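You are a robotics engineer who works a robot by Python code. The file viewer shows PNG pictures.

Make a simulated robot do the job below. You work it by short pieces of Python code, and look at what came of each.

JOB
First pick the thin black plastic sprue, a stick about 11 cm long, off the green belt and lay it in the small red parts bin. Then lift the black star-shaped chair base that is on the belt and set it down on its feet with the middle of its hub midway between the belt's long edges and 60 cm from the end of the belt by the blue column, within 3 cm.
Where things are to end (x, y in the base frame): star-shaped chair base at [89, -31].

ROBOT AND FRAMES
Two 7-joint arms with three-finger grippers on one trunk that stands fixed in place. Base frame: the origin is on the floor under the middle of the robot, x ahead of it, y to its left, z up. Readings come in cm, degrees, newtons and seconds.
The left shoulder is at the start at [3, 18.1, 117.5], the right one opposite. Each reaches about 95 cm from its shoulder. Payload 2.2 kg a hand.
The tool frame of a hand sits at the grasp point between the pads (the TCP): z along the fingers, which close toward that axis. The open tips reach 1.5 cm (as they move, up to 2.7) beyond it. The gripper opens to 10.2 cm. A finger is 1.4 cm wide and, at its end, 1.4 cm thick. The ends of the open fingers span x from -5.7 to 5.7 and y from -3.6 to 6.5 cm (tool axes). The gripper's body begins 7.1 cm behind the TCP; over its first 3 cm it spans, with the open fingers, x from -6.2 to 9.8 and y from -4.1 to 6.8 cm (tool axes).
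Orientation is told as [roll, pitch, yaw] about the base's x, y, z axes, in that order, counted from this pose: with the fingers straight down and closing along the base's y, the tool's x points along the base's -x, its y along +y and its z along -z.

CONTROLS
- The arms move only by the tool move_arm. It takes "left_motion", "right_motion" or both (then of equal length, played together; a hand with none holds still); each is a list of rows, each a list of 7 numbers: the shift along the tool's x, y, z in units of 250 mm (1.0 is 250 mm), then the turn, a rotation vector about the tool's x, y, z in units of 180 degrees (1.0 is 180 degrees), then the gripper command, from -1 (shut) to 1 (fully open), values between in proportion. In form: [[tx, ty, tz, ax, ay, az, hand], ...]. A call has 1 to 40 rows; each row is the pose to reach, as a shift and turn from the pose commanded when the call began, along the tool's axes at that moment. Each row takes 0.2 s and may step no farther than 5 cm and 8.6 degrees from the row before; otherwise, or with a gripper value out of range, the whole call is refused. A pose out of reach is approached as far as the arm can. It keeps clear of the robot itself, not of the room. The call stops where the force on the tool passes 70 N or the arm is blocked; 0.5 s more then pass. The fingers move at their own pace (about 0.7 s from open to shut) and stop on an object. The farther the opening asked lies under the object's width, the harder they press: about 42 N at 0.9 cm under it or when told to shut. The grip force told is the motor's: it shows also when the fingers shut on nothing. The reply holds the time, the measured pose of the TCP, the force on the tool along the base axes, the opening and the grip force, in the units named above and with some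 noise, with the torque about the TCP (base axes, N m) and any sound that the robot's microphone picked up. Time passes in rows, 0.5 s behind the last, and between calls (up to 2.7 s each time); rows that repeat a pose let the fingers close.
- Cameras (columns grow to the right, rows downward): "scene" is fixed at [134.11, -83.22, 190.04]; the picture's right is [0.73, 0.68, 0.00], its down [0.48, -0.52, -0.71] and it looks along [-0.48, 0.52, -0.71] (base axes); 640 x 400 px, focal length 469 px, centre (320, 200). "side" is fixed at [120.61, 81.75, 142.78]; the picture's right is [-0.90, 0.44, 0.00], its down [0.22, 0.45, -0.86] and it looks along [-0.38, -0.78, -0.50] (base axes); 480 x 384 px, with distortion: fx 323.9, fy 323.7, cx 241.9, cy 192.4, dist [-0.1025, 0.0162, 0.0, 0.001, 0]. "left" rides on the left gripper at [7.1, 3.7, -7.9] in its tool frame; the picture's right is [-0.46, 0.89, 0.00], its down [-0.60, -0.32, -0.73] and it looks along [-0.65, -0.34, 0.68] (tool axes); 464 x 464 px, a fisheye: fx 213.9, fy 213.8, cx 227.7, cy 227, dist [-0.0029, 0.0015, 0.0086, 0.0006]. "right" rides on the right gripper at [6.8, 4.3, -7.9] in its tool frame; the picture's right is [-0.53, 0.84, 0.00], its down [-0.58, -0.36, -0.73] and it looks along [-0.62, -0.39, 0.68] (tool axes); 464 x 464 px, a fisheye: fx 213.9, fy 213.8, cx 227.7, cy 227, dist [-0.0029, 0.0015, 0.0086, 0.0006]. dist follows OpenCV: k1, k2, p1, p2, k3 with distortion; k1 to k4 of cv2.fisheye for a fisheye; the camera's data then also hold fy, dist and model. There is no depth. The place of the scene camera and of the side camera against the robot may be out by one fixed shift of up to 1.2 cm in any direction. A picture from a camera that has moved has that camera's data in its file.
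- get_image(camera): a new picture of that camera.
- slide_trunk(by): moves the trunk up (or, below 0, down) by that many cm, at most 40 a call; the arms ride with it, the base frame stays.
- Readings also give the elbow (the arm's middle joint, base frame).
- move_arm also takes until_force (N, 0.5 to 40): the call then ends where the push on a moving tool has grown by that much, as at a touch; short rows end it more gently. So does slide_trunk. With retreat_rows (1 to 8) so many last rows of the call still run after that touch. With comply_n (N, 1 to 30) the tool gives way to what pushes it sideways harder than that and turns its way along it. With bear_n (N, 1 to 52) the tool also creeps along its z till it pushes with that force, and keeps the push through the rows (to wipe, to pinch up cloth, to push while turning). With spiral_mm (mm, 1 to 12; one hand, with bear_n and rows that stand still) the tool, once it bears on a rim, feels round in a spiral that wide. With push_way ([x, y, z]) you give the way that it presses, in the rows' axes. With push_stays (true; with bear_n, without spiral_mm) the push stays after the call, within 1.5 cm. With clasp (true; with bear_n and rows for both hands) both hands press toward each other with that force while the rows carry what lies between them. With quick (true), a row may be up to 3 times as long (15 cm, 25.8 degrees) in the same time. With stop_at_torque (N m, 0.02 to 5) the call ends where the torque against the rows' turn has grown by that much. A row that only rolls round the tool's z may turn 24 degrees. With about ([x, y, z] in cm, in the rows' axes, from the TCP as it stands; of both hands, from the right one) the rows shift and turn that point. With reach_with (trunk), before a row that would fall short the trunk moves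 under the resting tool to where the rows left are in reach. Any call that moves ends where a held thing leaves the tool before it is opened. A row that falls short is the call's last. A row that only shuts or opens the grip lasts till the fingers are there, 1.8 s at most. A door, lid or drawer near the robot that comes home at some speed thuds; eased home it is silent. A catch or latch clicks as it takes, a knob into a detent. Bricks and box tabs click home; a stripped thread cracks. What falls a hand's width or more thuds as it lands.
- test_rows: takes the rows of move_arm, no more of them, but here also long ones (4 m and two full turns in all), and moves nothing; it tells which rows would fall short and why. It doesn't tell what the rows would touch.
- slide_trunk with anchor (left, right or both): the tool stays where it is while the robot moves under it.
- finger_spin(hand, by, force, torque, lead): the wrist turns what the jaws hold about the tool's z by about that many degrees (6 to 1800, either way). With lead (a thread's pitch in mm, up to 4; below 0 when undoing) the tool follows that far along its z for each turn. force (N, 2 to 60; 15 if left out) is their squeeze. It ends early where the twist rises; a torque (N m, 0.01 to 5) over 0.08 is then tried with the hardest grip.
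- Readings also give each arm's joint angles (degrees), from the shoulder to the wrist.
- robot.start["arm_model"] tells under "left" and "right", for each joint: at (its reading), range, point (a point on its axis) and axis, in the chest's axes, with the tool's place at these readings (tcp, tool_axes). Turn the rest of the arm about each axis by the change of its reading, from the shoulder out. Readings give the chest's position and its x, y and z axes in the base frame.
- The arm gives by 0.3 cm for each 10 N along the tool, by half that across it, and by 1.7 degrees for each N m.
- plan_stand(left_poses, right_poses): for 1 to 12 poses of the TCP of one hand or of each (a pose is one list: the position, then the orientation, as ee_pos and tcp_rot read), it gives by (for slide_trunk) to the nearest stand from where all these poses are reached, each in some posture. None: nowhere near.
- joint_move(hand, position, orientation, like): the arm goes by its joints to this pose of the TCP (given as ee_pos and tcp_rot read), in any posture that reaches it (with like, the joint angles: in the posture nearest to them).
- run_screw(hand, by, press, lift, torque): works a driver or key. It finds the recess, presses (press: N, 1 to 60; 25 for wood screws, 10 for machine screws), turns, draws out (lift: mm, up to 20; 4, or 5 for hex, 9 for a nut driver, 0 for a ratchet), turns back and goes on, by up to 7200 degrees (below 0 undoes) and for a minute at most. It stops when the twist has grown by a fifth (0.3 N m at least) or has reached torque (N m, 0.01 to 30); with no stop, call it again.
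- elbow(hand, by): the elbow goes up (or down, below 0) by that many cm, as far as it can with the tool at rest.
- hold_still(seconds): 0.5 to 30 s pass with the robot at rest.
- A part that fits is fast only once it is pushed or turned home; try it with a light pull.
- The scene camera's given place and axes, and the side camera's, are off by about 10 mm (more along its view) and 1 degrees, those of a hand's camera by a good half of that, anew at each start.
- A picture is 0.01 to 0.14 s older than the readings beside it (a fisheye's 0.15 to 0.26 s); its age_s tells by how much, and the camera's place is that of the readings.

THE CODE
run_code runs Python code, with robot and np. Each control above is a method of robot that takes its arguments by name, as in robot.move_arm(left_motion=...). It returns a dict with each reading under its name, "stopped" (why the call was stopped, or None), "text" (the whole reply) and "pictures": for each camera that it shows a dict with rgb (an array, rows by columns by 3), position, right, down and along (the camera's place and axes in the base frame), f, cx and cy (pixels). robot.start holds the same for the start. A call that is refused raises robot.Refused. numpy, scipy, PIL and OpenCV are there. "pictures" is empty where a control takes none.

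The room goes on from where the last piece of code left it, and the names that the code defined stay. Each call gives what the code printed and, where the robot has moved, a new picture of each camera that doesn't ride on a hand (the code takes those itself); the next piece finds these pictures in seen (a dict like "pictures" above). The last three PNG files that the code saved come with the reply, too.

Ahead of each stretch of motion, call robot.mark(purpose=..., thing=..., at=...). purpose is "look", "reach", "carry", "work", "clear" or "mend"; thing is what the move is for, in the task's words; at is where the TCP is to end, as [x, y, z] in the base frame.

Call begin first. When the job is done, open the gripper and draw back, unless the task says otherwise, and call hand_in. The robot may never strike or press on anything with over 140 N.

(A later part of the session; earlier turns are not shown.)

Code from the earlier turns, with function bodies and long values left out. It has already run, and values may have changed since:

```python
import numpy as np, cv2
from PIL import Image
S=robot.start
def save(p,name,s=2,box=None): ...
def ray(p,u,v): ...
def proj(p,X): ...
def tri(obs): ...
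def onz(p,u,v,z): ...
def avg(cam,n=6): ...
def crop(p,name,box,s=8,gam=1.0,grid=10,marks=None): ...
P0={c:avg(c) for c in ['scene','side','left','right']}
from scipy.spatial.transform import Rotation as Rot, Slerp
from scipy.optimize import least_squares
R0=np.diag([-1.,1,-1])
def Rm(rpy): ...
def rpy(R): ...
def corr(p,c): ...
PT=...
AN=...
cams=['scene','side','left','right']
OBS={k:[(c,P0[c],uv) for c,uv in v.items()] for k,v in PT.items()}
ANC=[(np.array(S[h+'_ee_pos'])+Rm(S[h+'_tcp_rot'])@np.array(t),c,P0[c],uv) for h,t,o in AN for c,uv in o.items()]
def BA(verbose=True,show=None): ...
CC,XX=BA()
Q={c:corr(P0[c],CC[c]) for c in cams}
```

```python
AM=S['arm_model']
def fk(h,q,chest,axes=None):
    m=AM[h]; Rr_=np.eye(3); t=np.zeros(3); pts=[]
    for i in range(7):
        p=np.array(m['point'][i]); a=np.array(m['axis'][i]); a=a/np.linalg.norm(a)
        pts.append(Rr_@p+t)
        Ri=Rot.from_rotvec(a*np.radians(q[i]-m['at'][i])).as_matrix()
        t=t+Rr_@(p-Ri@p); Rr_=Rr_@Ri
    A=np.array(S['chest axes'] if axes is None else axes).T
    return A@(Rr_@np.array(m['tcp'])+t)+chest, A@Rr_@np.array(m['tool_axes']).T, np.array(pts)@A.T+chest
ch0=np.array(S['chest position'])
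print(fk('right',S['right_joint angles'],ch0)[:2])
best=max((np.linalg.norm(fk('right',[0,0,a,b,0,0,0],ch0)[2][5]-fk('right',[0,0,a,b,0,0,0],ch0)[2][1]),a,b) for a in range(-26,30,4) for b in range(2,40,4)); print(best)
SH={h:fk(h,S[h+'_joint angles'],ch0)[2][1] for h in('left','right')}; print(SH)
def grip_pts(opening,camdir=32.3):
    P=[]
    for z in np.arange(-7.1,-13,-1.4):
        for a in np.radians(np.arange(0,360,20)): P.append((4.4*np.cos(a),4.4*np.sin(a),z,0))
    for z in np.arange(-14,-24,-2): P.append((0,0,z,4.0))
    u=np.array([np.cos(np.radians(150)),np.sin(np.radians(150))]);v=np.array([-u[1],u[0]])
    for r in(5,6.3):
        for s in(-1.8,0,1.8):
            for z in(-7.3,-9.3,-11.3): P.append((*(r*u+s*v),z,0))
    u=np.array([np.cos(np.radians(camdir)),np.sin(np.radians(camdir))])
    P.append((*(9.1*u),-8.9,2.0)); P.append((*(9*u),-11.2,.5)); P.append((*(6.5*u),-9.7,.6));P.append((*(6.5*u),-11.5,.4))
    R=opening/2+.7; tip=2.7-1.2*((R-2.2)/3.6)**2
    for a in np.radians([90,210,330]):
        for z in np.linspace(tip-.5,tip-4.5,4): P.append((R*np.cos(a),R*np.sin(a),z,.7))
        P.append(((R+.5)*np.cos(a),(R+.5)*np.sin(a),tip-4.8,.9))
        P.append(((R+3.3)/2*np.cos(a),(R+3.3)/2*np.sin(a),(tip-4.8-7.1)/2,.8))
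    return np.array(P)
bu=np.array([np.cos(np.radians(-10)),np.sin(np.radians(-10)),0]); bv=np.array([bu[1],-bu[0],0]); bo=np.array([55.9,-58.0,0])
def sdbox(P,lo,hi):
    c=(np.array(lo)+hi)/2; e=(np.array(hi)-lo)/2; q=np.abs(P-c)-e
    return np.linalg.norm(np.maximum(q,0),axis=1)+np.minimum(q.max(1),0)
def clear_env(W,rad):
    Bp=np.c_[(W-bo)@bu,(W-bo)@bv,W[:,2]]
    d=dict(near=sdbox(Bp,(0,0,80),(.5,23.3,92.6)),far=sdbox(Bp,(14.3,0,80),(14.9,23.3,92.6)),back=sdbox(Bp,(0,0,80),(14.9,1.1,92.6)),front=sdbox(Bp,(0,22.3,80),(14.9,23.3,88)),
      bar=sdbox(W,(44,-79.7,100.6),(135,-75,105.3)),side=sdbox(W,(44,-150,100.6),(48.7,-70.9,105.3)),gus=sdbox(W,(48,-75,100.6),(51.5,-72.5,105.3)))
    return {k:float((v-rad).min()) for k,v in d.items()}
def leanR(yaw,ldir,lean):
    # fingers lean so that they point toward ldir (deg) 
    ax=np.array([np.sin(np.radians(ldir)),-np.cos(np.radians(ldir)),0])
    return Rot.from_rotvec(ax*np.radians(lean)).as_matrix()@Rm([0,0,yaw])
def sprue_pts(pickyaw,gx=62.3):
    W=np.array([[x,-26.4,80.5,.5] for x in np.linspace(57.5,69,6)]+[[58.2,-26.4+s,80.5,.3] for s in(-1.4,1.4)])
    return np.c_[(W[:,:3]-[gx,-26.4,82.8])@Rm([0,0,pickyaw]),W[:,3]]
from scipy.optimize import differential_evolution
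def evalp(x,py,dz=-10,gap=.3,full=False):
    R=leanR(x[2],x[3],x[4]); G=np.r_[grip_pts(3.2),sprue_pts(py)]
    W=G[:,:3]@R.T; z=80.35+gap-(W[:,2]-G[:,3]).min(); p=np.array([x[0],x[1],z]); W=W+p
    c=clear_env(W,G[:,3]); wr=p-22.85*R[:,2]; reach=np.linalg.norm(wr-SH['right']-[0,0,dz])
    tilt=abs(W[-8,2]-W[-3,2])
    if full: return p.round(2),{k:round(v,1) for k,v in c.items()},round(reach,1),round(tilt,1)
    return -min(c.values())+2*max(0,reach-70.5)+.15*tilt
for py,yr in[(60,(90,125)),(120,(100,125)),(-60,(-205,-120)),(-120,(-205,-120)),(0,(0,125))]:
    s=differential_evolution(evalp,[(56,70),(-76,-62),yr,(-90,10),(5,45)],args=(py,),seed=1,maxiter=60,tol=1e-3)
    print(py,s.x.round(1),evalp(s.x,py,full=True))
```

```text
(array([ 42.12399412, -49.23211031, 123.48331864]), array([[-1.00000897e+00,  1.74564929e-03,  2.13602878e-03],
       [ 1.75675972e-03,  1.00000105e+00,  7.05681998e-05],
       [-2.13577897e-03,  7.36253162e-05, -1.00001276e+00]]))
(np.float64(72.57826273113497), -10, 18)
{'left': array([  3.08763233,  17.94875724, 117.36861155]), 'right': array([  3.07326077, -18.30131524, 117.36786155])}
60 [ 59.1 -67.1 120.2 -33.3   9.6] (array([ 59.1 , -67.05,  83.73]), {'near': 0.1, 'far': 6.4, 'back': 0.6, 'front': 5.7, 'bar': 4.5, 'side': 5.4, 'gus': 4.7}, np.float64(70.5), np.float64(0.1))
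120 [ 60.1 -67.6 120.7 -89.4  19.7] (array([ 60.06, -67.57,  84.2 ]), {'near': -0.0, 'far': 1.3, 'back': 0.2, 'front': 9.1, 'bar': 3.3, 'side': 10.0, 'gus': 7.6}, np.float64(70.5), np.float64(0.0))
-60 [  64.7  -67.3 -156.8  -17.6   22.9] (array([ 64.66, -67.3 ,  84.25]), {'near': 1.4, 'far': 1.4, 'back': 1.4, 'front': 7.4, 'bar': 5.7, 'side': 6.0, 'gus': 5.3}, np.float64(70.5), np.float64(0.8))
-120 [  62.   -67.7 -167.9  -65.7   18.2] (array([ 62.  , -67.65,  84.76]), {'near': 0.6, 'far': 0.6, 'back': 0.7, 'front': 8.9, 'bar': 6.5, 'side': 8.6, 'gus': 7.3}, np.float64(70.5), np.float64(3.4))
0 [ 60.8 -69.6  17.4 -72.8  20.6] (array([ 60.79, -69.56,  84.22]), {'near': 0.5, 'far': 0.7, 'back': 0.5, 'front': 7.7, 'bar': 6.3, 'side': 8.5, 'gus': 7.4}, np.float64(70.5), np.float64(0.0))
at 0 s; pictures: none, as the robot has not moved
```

```python
from scipy.interpolate import CubicSpline, PchipInterpolator
CMD={h:[np.array(S[h+'_ee_pos'],float),Rm([0,0,0])] for h in('left','right')}
def g(w): return float(np.clip(2*w/10.2-1,-1,1))
def rows_from(h,poses):
    p0,R_=CMD[h]
    return [[*map(float,R_.T@(np.array(p)-p0)/25),*map(float,Rot.from_matrix(R_.T@R).as_rotvec()/np.pi),float(gr)] for p,R,gr in poses]
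def ease(n,a=.3):
    t=np.linspace(0,1,401); v=np.minimum(1,np.minimum(t,1-t)/a); v=np.sin(v*np.pi/2); s=np.cumsum(v); s=(s-s[0])/(s[-1]-s[0])
    return np.interp(np.arange(1,n+1)/n,t,s)
def bez(P,s):
    P=[np.array(p,float) for p in P]
    while len(P)>1: P=[(1-s)*a+s*b for a,b in zip(P,P[1:])]
    return P[0]
def sl(Ra,Rb,s): return Ra@Rot.from_rotvec(np.clip(s,0,1)*Rot.from_matrix(Ra.T@Rb).as_rotvec()).as_matrix()
def steps(h,poses):
    ps=[CMD[h][0]]+[p for p,_,_ in poses]; Rs=[CMD[h][1]]+[R for _,R,_ in poses]
    return round(max(np.linalg.norm(a-b) for a,b in zip(ps,ps[1:])),2), round(max(np.degrees(Rot.from_matrix(a.T@b).magnitude()) for a,b in zip(Rs,Rs[1:])),2)
def go(left=None,right=None,**kw):
    a={}
    if left: a['left_motion']=rows_from('left',left)
    if right: a['right_motion']=rows_from('right',right)
    r=robot.move_arm(**a,**kw)
    for h,ps in(('left',left),('right',right)):
        if ps:
            if r['stopped']: CMD[h]=[np.array(r[h+'_ee_pos'],float),Rm(r[h+'_tcp_rot'])]
            else: CMD[h]=[np.array(ps[-1][0],float),ps[-1][1]]
    print(r['text']); print('stopped:',r['stopped']); return r
Rpick=Rm([0,0,-60])
for gap in(.3,1.0):
    s=differential_evolution(lambda x:evalp(x,-60,dz=-3,gap=gap),[(56,70),(-76,-62),(-205,-120),(-90,10),(5,45)],seed=1,maxiter=80,tol=1e-3)
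    print(gap,s.x.round(1),evalp(s.x,-60,dz=0,gap=gap,full=True))
    xb=s.x; pb=evalp(xb,-60,gap=gap,full=True)[0]; Rb=leanR(*xb[2:])
    t=robot.test_rows(right_motion=rows_from('right',[([62.3,-26,92],Rpick,g(4)),([62.3,-26,82.8],Rpick,g(4)),([61,-40,99],sl(Rpick,Rb,.4),g(4)),(pb-14*Rb[:,2],Rb,g(4)),(pb,Rb,g(4))]))
    print(t['text'])
```

```text
0.3 [  64.7  -67.5 -157.5  -25.2   23.9] (array([ 64.67, -67.52,  84.25]), {'near': 1.3, 'far': 1.3, 'back': 1.3, 'front': 7.1, 'bar': 6.4, 'side': 6.7, 'gus': 6.2}, np.float64(71.0), np.float64(1.4))
every row is in reach
1.0 [  64.1  -68.5 -157.   -37.1   23.2] (array([ 64.1 , -68.46,  85.05]), {'near': 1.8, 'far': 1.8, 'back': 1.8, 'front': 5.9, 'bar': 5.5, 'side': 7.4, 'gus': 6.8}, np.float64(70.9), np.float64(2.3))
every row is in reach
at 0 s; pictures: scene, side
```

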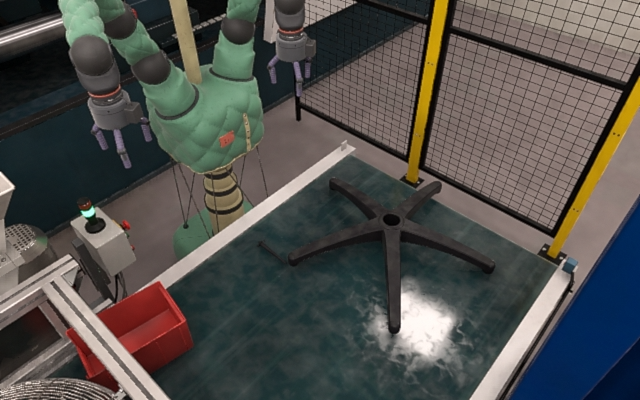

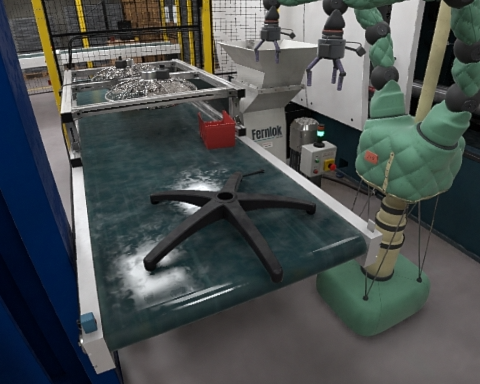

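```python
p0,Ra=CMD['right']; tgt=np.array([62.3,-26.0,87.5])
ps=[(bez([p0,[54,-35,114],[62.3,-26,102],tgt],s),sl(Ra,Rpick,s/.9),1+(g(4)-1)*min(1,s/.7)) for s in ease(15)]
print(steps('right',ps))
robot.mark(purpose='reach',thing='black plastic sprue',at=[62.3,-26.0,82.8])
r=go(right=ps)
P1={c:avg(c,4) for c in ['scene','side','left','right']}
q=corr(P1['right'],CC['right'])
crop(q,'a.png',(0,0,464,464),2.6,0.7,20,marks=[XX['head'],XX['stip'],XX['A'],XX['b1'],XX['b2'],XX['bb1'],XX['bb2']])
```

```text
(np.float64(4.68), np.float64(5.68))
clock: 4.5
left_ee_pos: [49.48, -0.73, 122.31]
left_tcp_rot: [0.0, 0.1, -0.1]
left_wrist_force: [-0.7, 0.1, -0.4]
left_ft_torque: [0.01, 0.0, 0.02]
left_width: 10.0
left_finger_force: 0.1
left_joint angles: [-30.6, 24.9, 5.4, 85.0, -17.8, 75.7, 36.6]
left_elbow: [20.75, 18.9, 150.59]
right_ee_pos: [62.45, -25.92, 87.69]
right_tcp_rot: [-0.3, 0.1, -60.0]
right_wrist_force: [-0.1, 0.9, 0.5]
right_ft_torque: [-0.01, 0.02, 0.03]
right_width: 3.76
right_finger_force: 0.1
right_joint angles: [9.1, 43.2, 25.6, 63.3, -27.3, 47.9, 69.5]
right_elbow: [34.13, -28.78, 131.64]
right joints allow a turn about the tool's z of: [100.0, -240.0]
trunk travel left (down, up): [-25.9, 28.1]
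chest position: [0.47, -0.09, 117.34]
chest axes: [[1.0, 0.0, -0.0035], [0.0, 1.0, 0.0008], [0.0035, -0.0008, 1.0]]
stopped: None
at 4 s; pictures: scene, side, a.png
```

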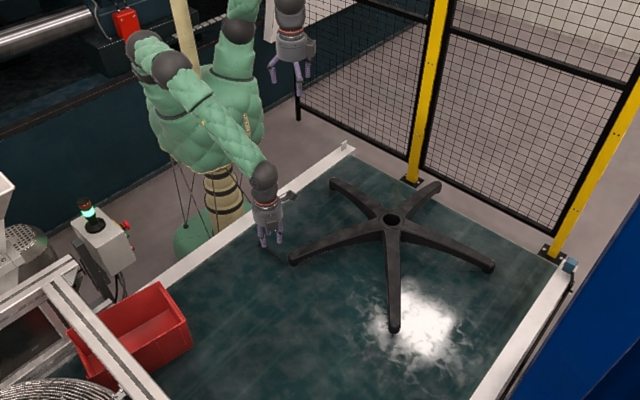

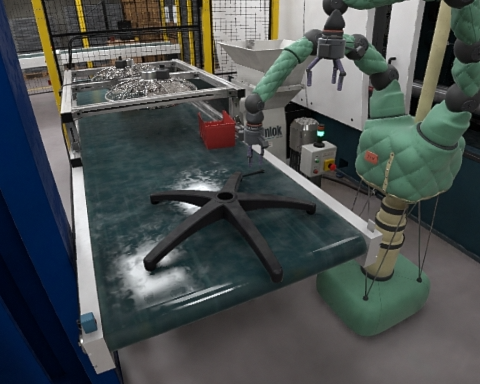

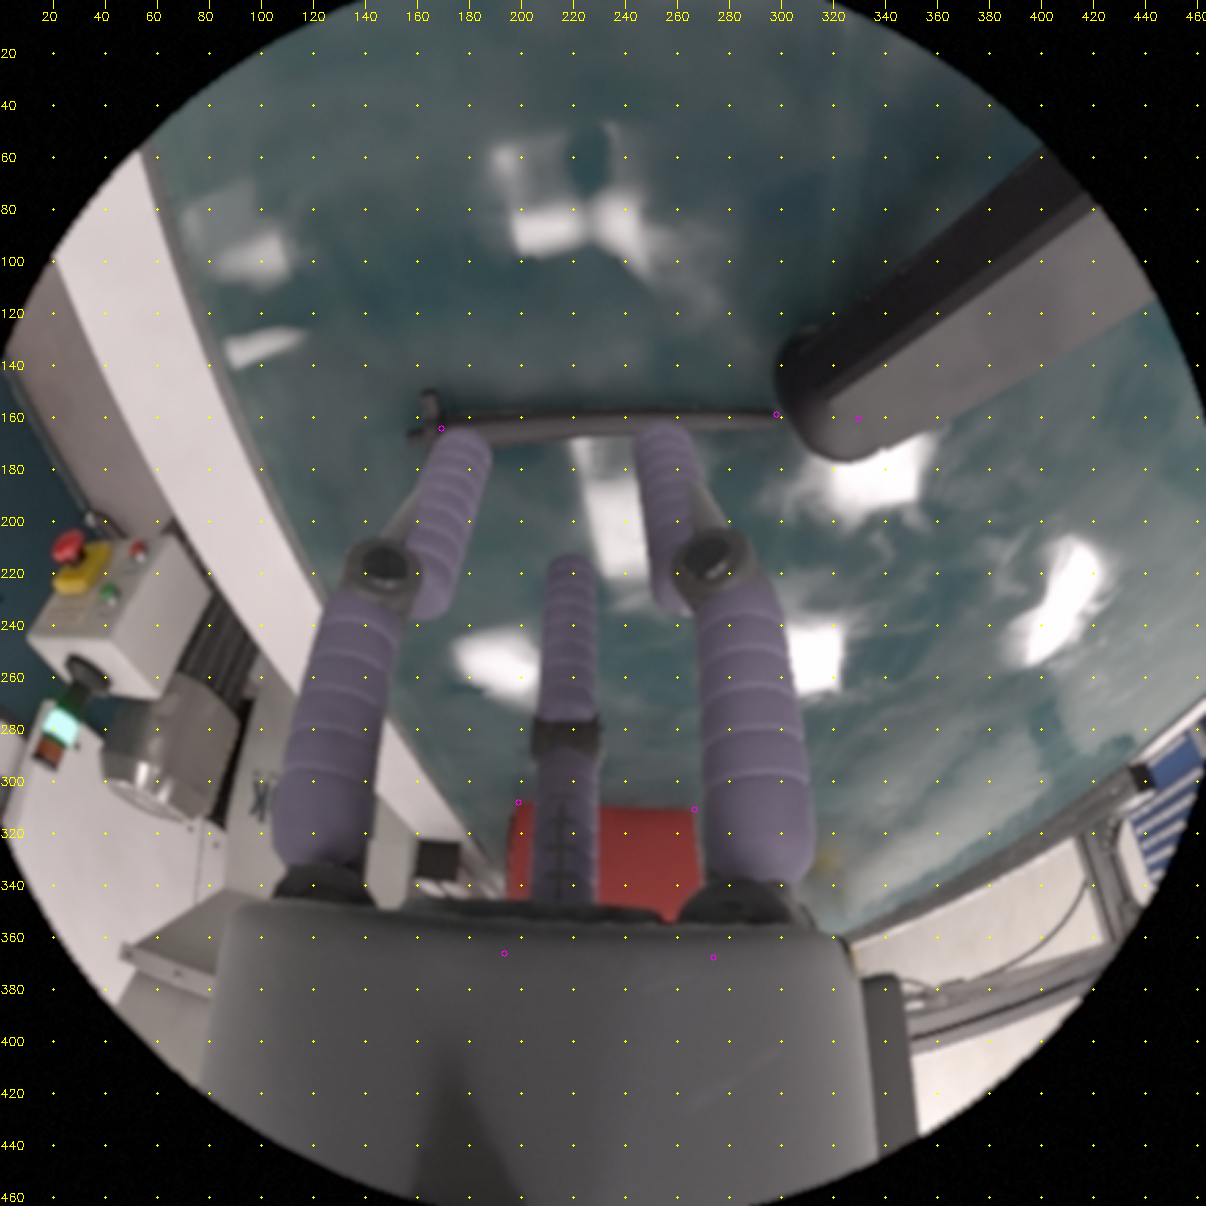

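```python
zs=[87.0,86.2,85.3,84.5,83.9,83.5,83.25,83.05,82.9,82.75,82.6,82.45,82.3,82.15,82.0]
r=go(right=[(np.array([62.3,-26.05,z]),Rpick,g(4)) for z in zs],until_force=3)
q=corr(avg('right',3),CC['right'])
crop(q,'a.png',(100,100,400,330),4,0.7,20,marks=[XX['head'],XX['stip'],XX['A']])
```

```text
clock: 8.3
left_ee_pos: [49.49, -0.71, 122.31]
left_tcp_rot: [0.0, 0.1, -0.1]
left_wrist_force: [-0.4, -0.8, 0.6]
left_ft_torque: [0.0, -0.02, 0.02]
left_width: 10.0
left_finger_force: 0.1
left_joint angles: [-30.6, 24.9, 5.4, 85.0, -17.8, 75.8, 36.6]
left_elbow: [20.75, 18.9, 150.59]
right_ee_pos: [62.2, -25.9, 82.77]
right_tcp_rot: [-0.2, 0.1, -60.0]
right_wrist_force: [-0.8, 0.4, -0.3]
right_ft_torque: [0.01, 0.01, 0.0]
right_width: 3.76
right_finger_force: 0.0
right_joint angles: [10.7, 48.2, 26.6, 60.7, -28.9, 44.4, 70.0]
right_elbow: [35.24, -28.39, 128.43]
right joints allow a turn about the tool's z of: [100.0, -240.0]
trunk travel left (down, up): [-25.9, 28.1]
chest position: [0.47, -0.07, 117.34]
chest axes: [[1.0, 0.0, -0.0036], [0.0, 1.0, 0.0007], [0.0036, -0.0007, 1.0]]
stopped in row 14 (right hand): the force on the tool changed by as much as was asked; the commanded pose now lies on the row's line, as far along as the tool got
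stopped: stopped in row 14 (right hand): the force on the tool changed by as much as was asked; the commanded pose now lies on the row's line, as far along as the tool got
at 8 s; pictures: scene, side, a.png
```

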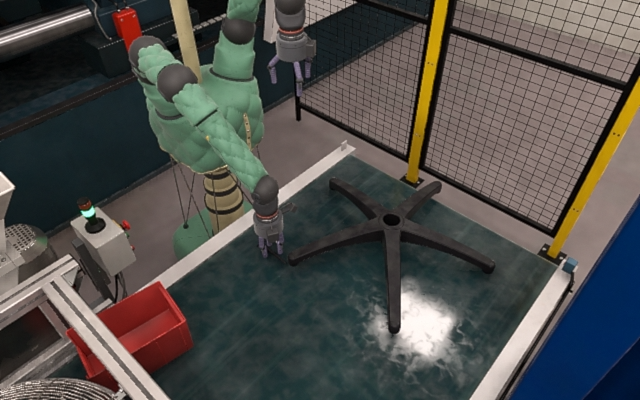

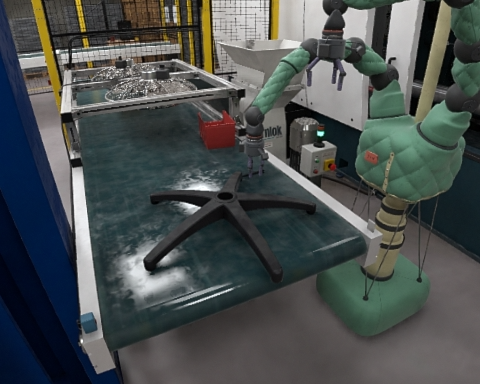

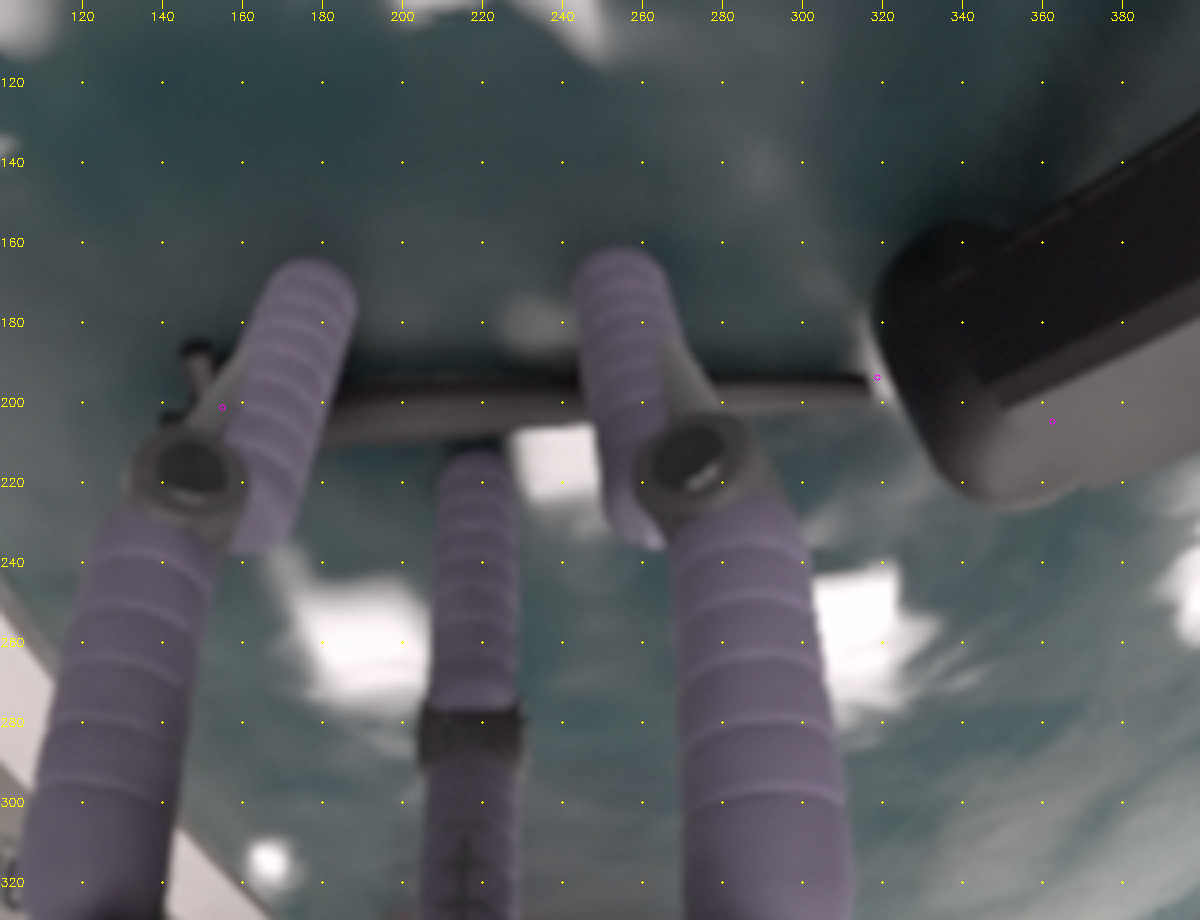

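```python
CMD['right']=[np.array([62.3,-26.05,82.72]),Rpick]
GS=g(0.6)
r=go(right=[(CMD['right'][0].copy(),Rpick,GS)])
q=corr(avg('right',3),CC['right']); qgrip=q
crop(q,'a.png',(100,100,400,330),4,0.7,20,marks=[XX['head'],XX['stip'],XX['A']])
```

```text
clock: 9.2
left_ee_pos: [49.48, -0.74, 122.32]
left_tcp_rot: [0.0, 0.1, -0.1]
left_wrist_force: [0.2, 0.2, 0.4]
left_mean force: [0.09, 0.04, 0.01]
left_ft_torque: [-0.01, -0.02, 0.05]
left_width: 10.0
left_finger_force: 0.0
left_joint angles: [-30.6, 24.9, 5.4, 85.0, -17.8, 75.7, 36.6]
left_elbow: [20.75, 18.9, 150.59]
right_ee_pos: [62.23, -25.91, 82.78]
right_tcp_rot: [-0.3, 0.2, -60.0]
right_wrist_force: [0.0, 0.2, -0.1]
right_mean force: [-0.18, 0.04, 0.33]
right_ft_torque: [0.01, -0.01, -0.01]
right_width: 1.3
right_finger_force: 40.5
right_joint angles: [10.7, 48.3, 26.5, 60.6, -28.7, 44.6, 69.9]
right_elbow: [35.28, -28.59, 128.79]
right joints allow a turn about the tool's z of: [100.0, -240.0]
trunk travel left (down, up): [-25.9, 28.1]
chest position: [0.47, -0.09, 117.34]
chest axes: [[1.0, 0.0, -0.0036], [0.0, 1.0, 0.0008], [0.0036, -0.0008, 1.0]]
stopped: None
at 9 s; pictures: scene, side, a.png
```

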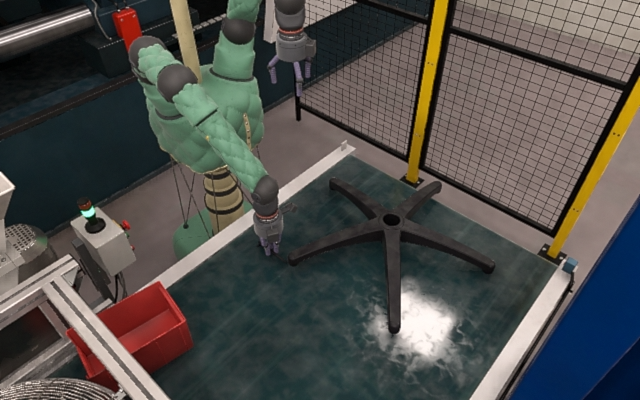

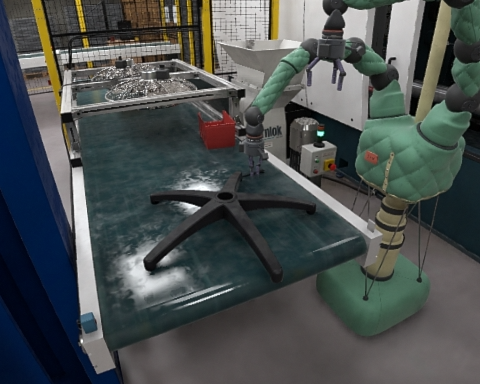

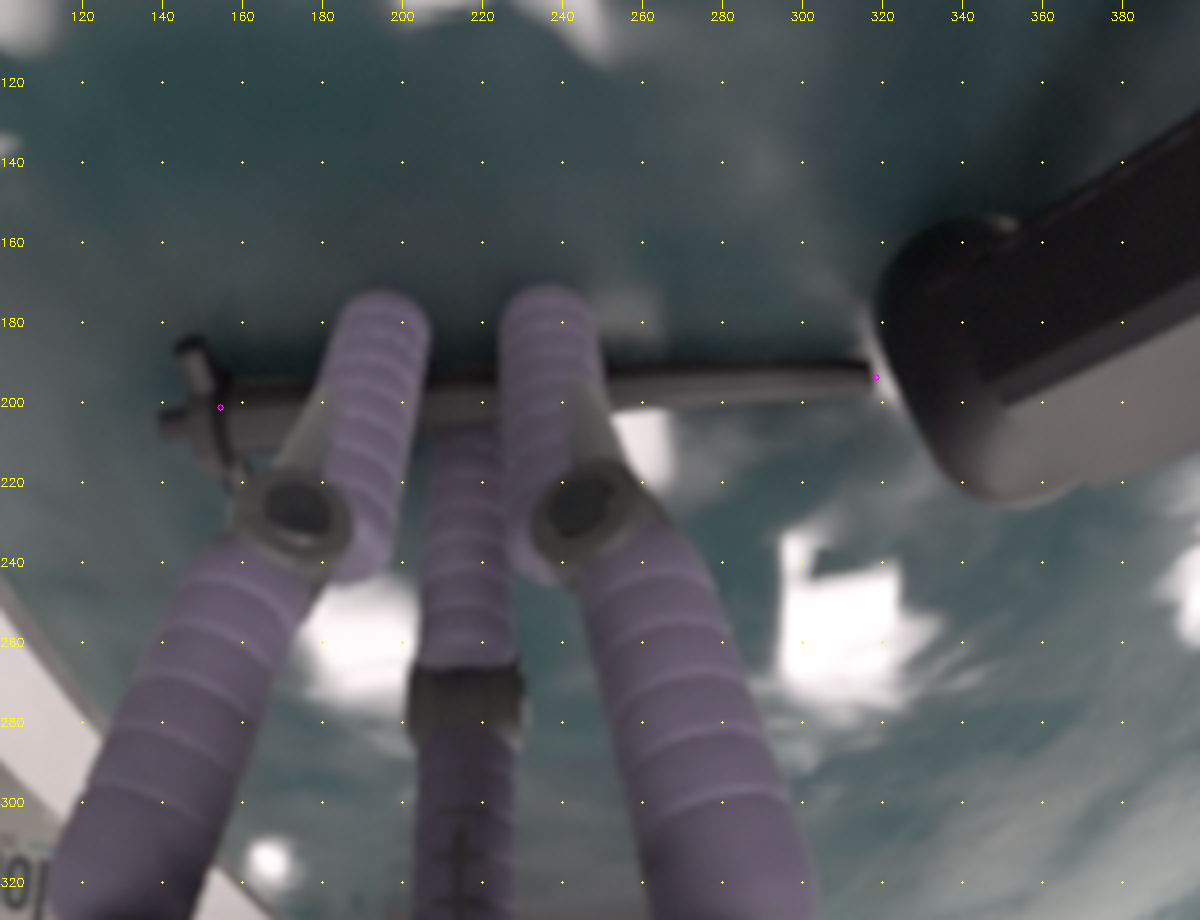

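```python
def overlay(p,name,box,s,pose,G,gam=.7):
    crop(p,name,box,s,gam,0)
    im=np.array(Image.open(name))
    for x in G:
        W=pose[0]+pose[1]@x[:3]; u,v=proj(p,W); rr=x[3]*p['f']/np.linalg.norm(W-p['position'])*s
        cv2.circle(im,(int((u-box[0]+.5)*s),int((v-box[1]+.5)*s)),max(1,int(rr)),(255,0,0),1)
    Image.fromarray(im).save(name)
P2={c:avg(c,4) for c in ['scene','side','left']}
pose=(np.array(r['right_ee_pos']),Rm(r['right_tcp_rot']))
overlay(corr(P2['scene'],CC['scene']),'a.png',(235,165,315,265),10,pose,grip_pts(1.3))
overlay(Q['side'],'b.png',(295,0,380,100),10,(np.array(S['left_ee_pos']),Rm(S['left_tcp_rot'])),grip_pts(10.1,27.5))
overlay(Q['scene'],'c.png',(60,25,170,175),7,(np.array(S['right_ee_pos']),Rm(S['right_tcp_rot'])),grip_pts(10.1))
```

```text
at 9 s; pictures: a.png, b.png, c.png
```

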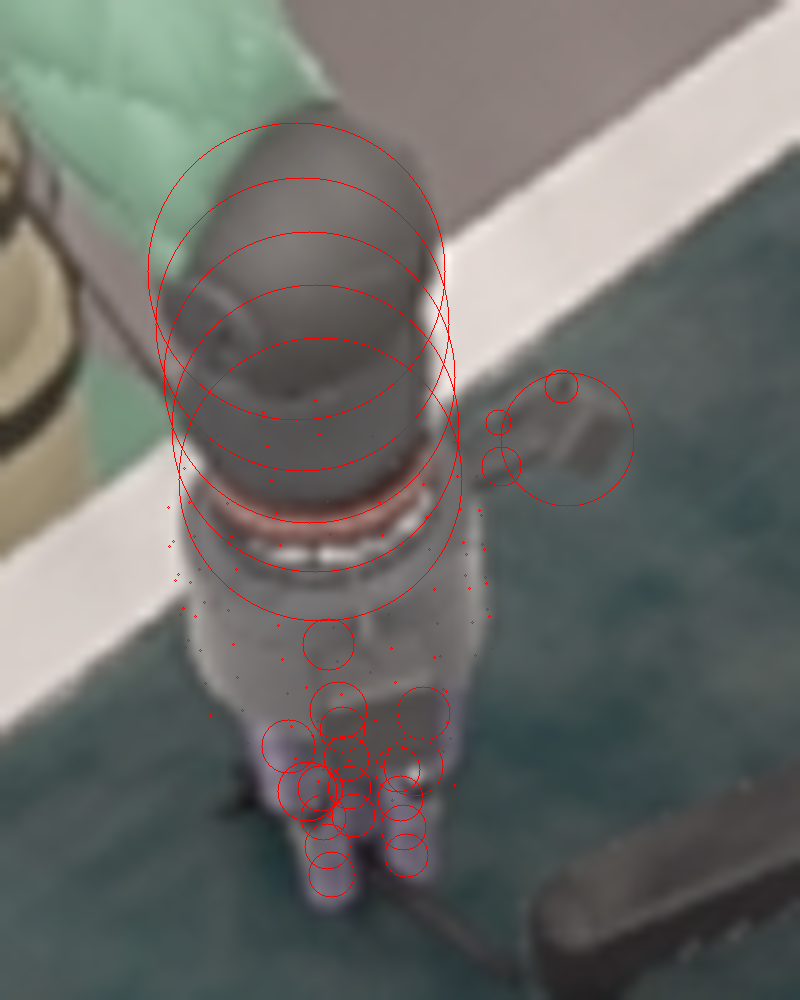

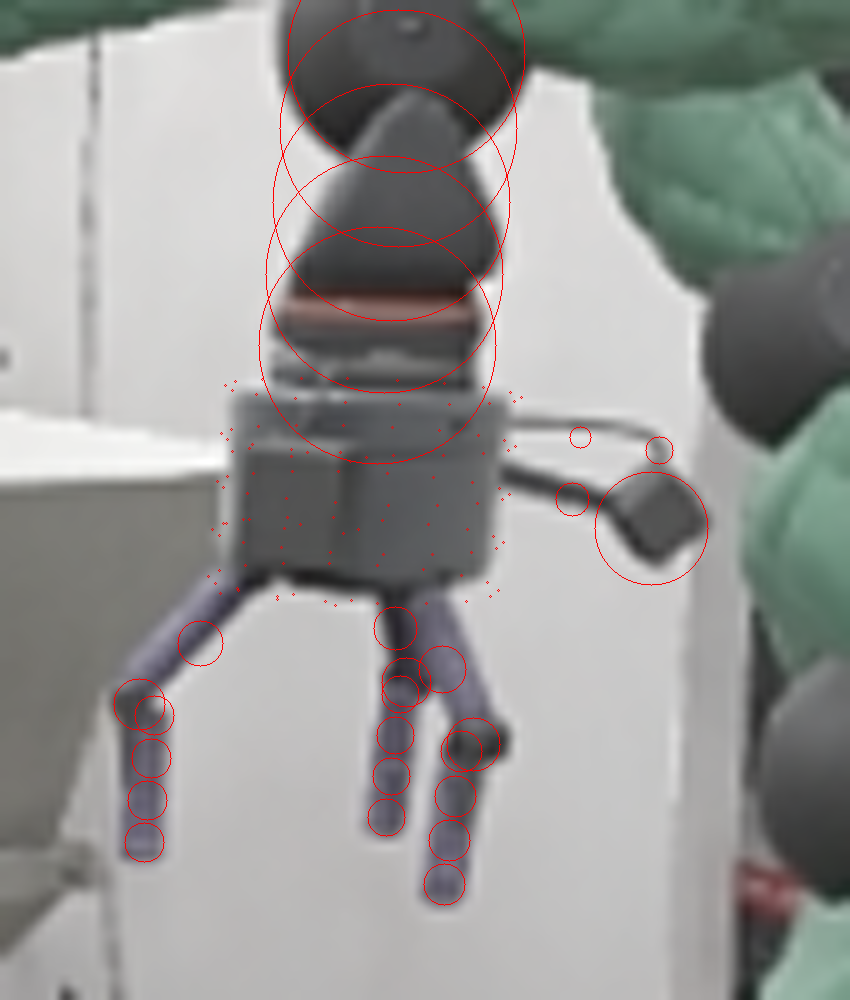

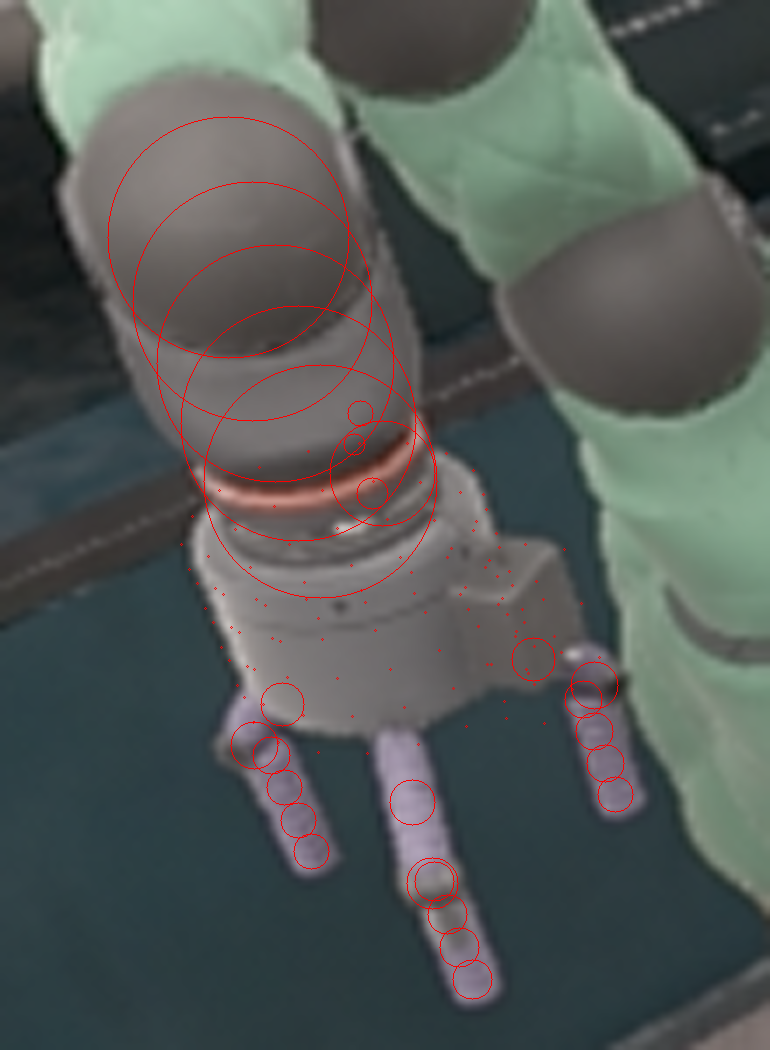

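```python
Rb=leanR(-157,-24,24); pb=np.array([64.55,-67.65,84.3])
pe=pb-13.5*Rb[:,2]+np.array([1.0,-.3,0])
p0,Ra=CMD['right']
car=[(bez([p0,[59.5,-28,97],[58,-52,106],pe],s),sl(Ra,Rb,(s-.08)/.88),GS) for s in ease(18,.25)]
print(pe,steps('right',car))
G=np.r_[grip_pts(3.2),sprue_pts(-60)]
def cl(p,R,G=G):
    c=clear_env(G[:,:3]@R.T+p,G[:,3]); k=min(c,key=c.get); return k,round(c[k],1)
for p,R,_ in car: print(p.round(1),cl(p,R))
for s in np.linspace(0,1,8): p=pe+(pb-pe)*s; print(p.round(1),cl(p,Rb))
print(robot.test_rows(right_motion=rows_from('right',car+[(pb,Rb,GS)]))['text'])
W=sprue_pts(-60)[:,:3]@Rb.T+pb; print(W.round(1))
```

```text
[ 60.53377243 -65.71663159  96.63286368] (np.float64(3.48), np.float64(7.65))
[ 62.2 -26.1  83.2] ('back', 28.1)
[ 61.9 -26.5  84.7] ('back', 27.7)
[ 61.5 -27.2  86.8] ('near', 26.9)
[ 61.1 -28.6  89.2] ('back', 25.4)
[ 60.6 -30.5  91.6] ('back', 23.3)
[ 60.2 -32.8  93.7] ('back', 21.3)
[ 59.9 -35.5  95.6] ('back', 19.5)
[ 59.6 -38.4  97.3] ('back', 16.7)
[ 59.4 -41.5  98.6] ('back', 13.3)
[ 59.3 -44.9  99.6] ('back', 10.2)
[ 59.2 -48.3 100.2] ('back', 7.7)
[ 59.3 -51.7 100.5] ('back', 6.3)
[ 59.4 -55.2 100.3] ('back', 4.8)
[ 59.6 -58.5  99.8] ('back', 3.6)
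[ 59.9 -61.5  98.8] ('back', 2.9)
[ 60.2 -63.8  97.8] ('back', 1.7)
[ 60.5 -65.3  96.9] ('back', 1.3)
[ 60.5 -65.7  96.6] ('back', 1.3)
[ 60.5 -65.7  96.6] ('back', 1.3)
[ 61.1 -66.   94.9] ('back', 0.8)
[ 61.7 -66.3  93.1] ('back', 1.0)
[ 62.3 -66.5  91.3] ('back', 1.2)
[ 62.8 -66.8  89.6] ('back', 1.3)
[ 63.4 -67.1  87.8] ('near', 1.5)
[ 64.  -67.4  86.1] ('near', 1.4)
[ 64.6 -67.6  84.3] ('near', 1.3)
every row is in reach
[[ 66.1 -63.3  81.6]
 [ 65.8 -65.6  81.9]
 [ 65.4 -67.8  82.2]
 [ 65.1 -70.1  82.4]
 [ 64.8 -72.4  82.7]
 [ 64.4 -74.6  83. ]
 [ 64.7 -63.9  81.2]
 [ 67.3 -64.1  82.3]]
at 9 s; pictures: scene, side
```

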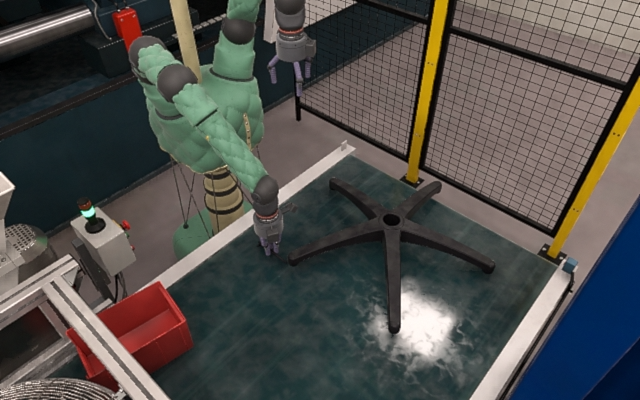

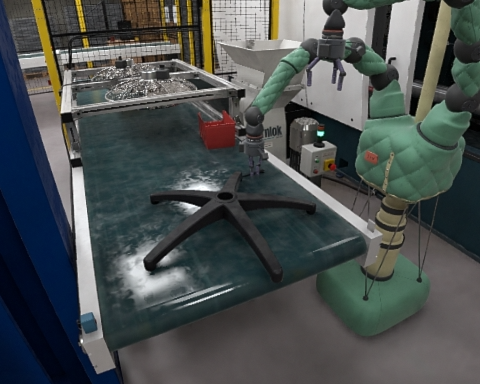

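```python
pe=np.array([60.8,-67.6,97.0]); pb=np.array([64.55,-67.85,84.3])
car=[(bez([p0,[59.0,-28,97],[58,-54,107],pe],s),sl(Ra,Rb,(s-.08)/.88),GS) for s in ease(18,.25)]
c1=[cl(p,R) for p,R,_ in car]; c2=[cl(pe+(pb-pe)*s,Rb) for s in np.linspace(0,1,8)]
print(c1[-6:],c2,clear_env(G[:,:3]@Rb.T+pe,G[:,3]),steps('right',car))
t=robot.test_rows(right_motion=rows_from('right',car+[(pb,Rb,GS)]))['text']; print(t)
if min(c for k,c in c1)>2 and t.startswith('every'):
    robot.mark(purpose='carry',thing='black plastic sprue',at=pb.tolist())
    r=go(right=car)
    P3={c:avg(c,4) for c in ['scene','side','right']}
    q=corr(P3['right'],CC['right'])
    crop(q,'a.png',(0,0,464,464),2.6,0.7,20,marks=[XX[k] for k in['b1','b2','b3','b4','f1','f2']]+list(sprue_pts(-60)[:,:3]@Rb.T+pe))
```

```text
[('back', 4.9), ('back', 4.4), ('back', 3.3), ('back', 2.7), ('gus', 2.8), ('bar', 2.5)] [('bar', 2.5), ('back', 2.4), ('back', 2.3), ('back', 2.3), ('back', 2.2), ('near', 1.7), ('near', 1.5), ('near', 1.3)] {'near': 4.278343534182891, 'far': 5.783571227865811, 'back': 2.9322666447923376, 'front': 9.783104485737415, 'bar': 2.5048414305795816, 'side': 3.211149122148707, 'gus': 2.5315707595547665} (np.float64(3.67), np.float64(7.65))
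every row is in reach
clock: 11.7
left_ee_pos: [49.5, -0.72, 122.3]
left_tcp_rot: [0.0, 0.1, -0.1]
left_wrist_force: [0.0, 0.1, -0.9]
left_ft_torque: [0.01, 0.01, 0.02]
left_width: 10.0
left_finger_force: 0.0
left_joint angles: [-30.4, 25.0, 5.4, 85.0, -17.8, 75.7, 36.5]
left_elbow: [20.75, 18.9, 150.59]
right_ee_pos: [59.13, -43.36, 99.29]
right_tcp_rot: [12.5, 4.4, -107.8]
right_wrist_force: [0.0, -0.5, -0.5]
right_ft_torque: [-0.01, 0.03, 0.01]
right_width: 0.34
right_finger_force: 0.1
right_joint angles: [23.8, 21.5, 26.9, 71.9, -18.6, 40.5, 94.1]
right_elbow: [24.59, -36.2, 139.56]
right joints allow a turn about the tool's z of: [80.0, -260.0]
trunk travel left (down, up): [-25.9, 28.1]
chest position: [0.28, -0.1, 117.36]
chest axes: [[1.0, 0.0001, -0.0032], [-0.0001, 1.0, 0.0013], [0.0032, -0.0013, 1.0]]
heard: thud
stopped in row 10 (right hand): the held thing left the tool; the commanded pose is now the measured one
stopped: stopped in row 10 (right hand): the held thing left the tool; the commanded pose is now the measured one
at 12 s; pictures: scene, side, a.png
```

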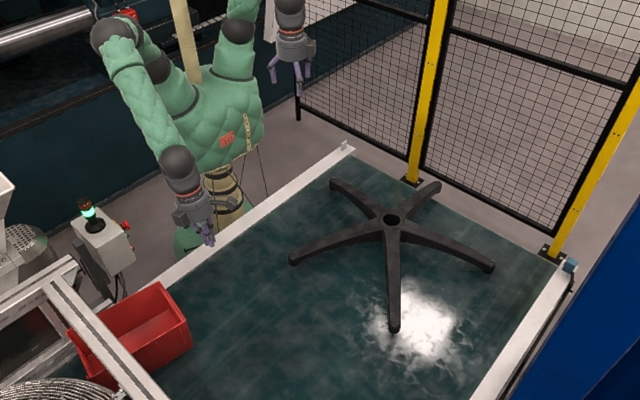

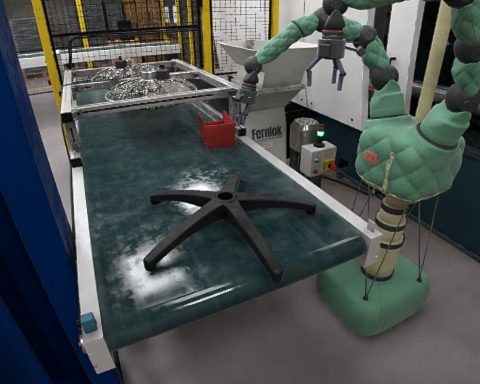

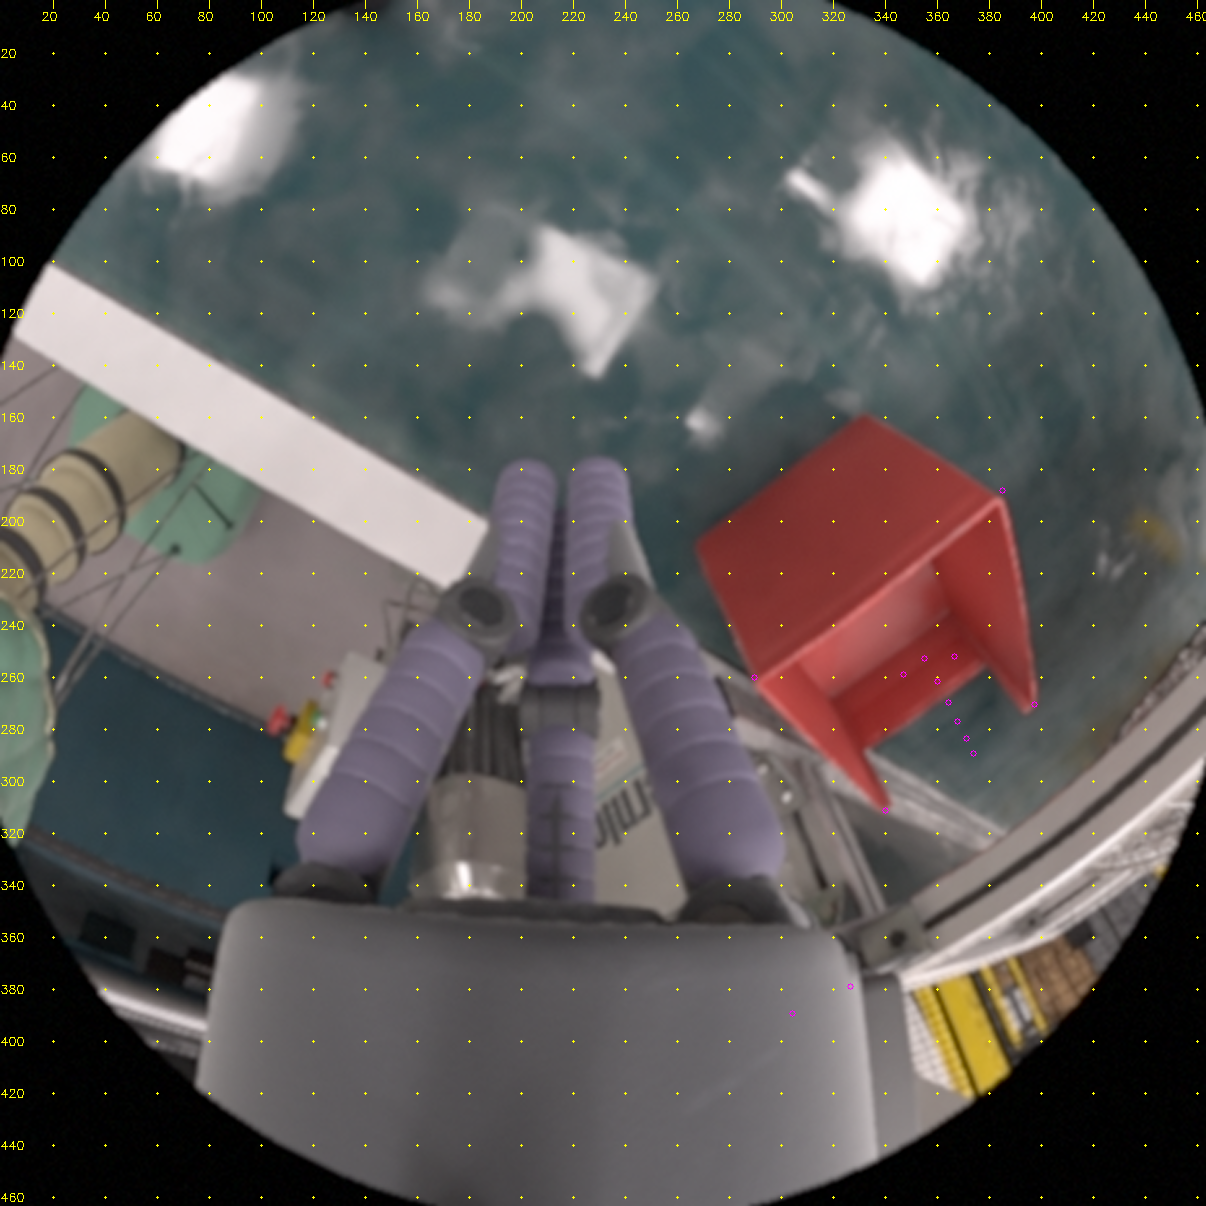

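```python
P4={c:avg(c,6) for c in ['scene','side','right','left']}
crop(P4['right'],'a.png',(0,100,200,300),6,0.8,10)
crop(P4['left'],'b.png',(0,0,464,464),2.6,0.7,20)
crop(P4['scene'],'c.png',(100,120,340,320),5,0.7,10)
for z in (80,60,40,20,0): print(z,onz(corr(P3['right'],CC['right']),88,202,z).round(1),onz(corr(P3['right'],CC['right']),73,185,z).round(1))
```

```text
80 [ 41.  -33.3  80. ] [ 42.4 -29.8  80. ]
60 [ 25.2 -29.4  60. ] [ 27.7 -23.5  60. ]
40 [  9.5 -25.6  40. ] [ 13.  -17.2  40. ]
20 [ -6.3 -21.7  20. ] [ -1.7 -10.9  20. ]
0 [-22.  -17.9   0. ] [-16.4  -4.6   0. ]
at 12 s; pictures: a.png, b.png, c.png
```

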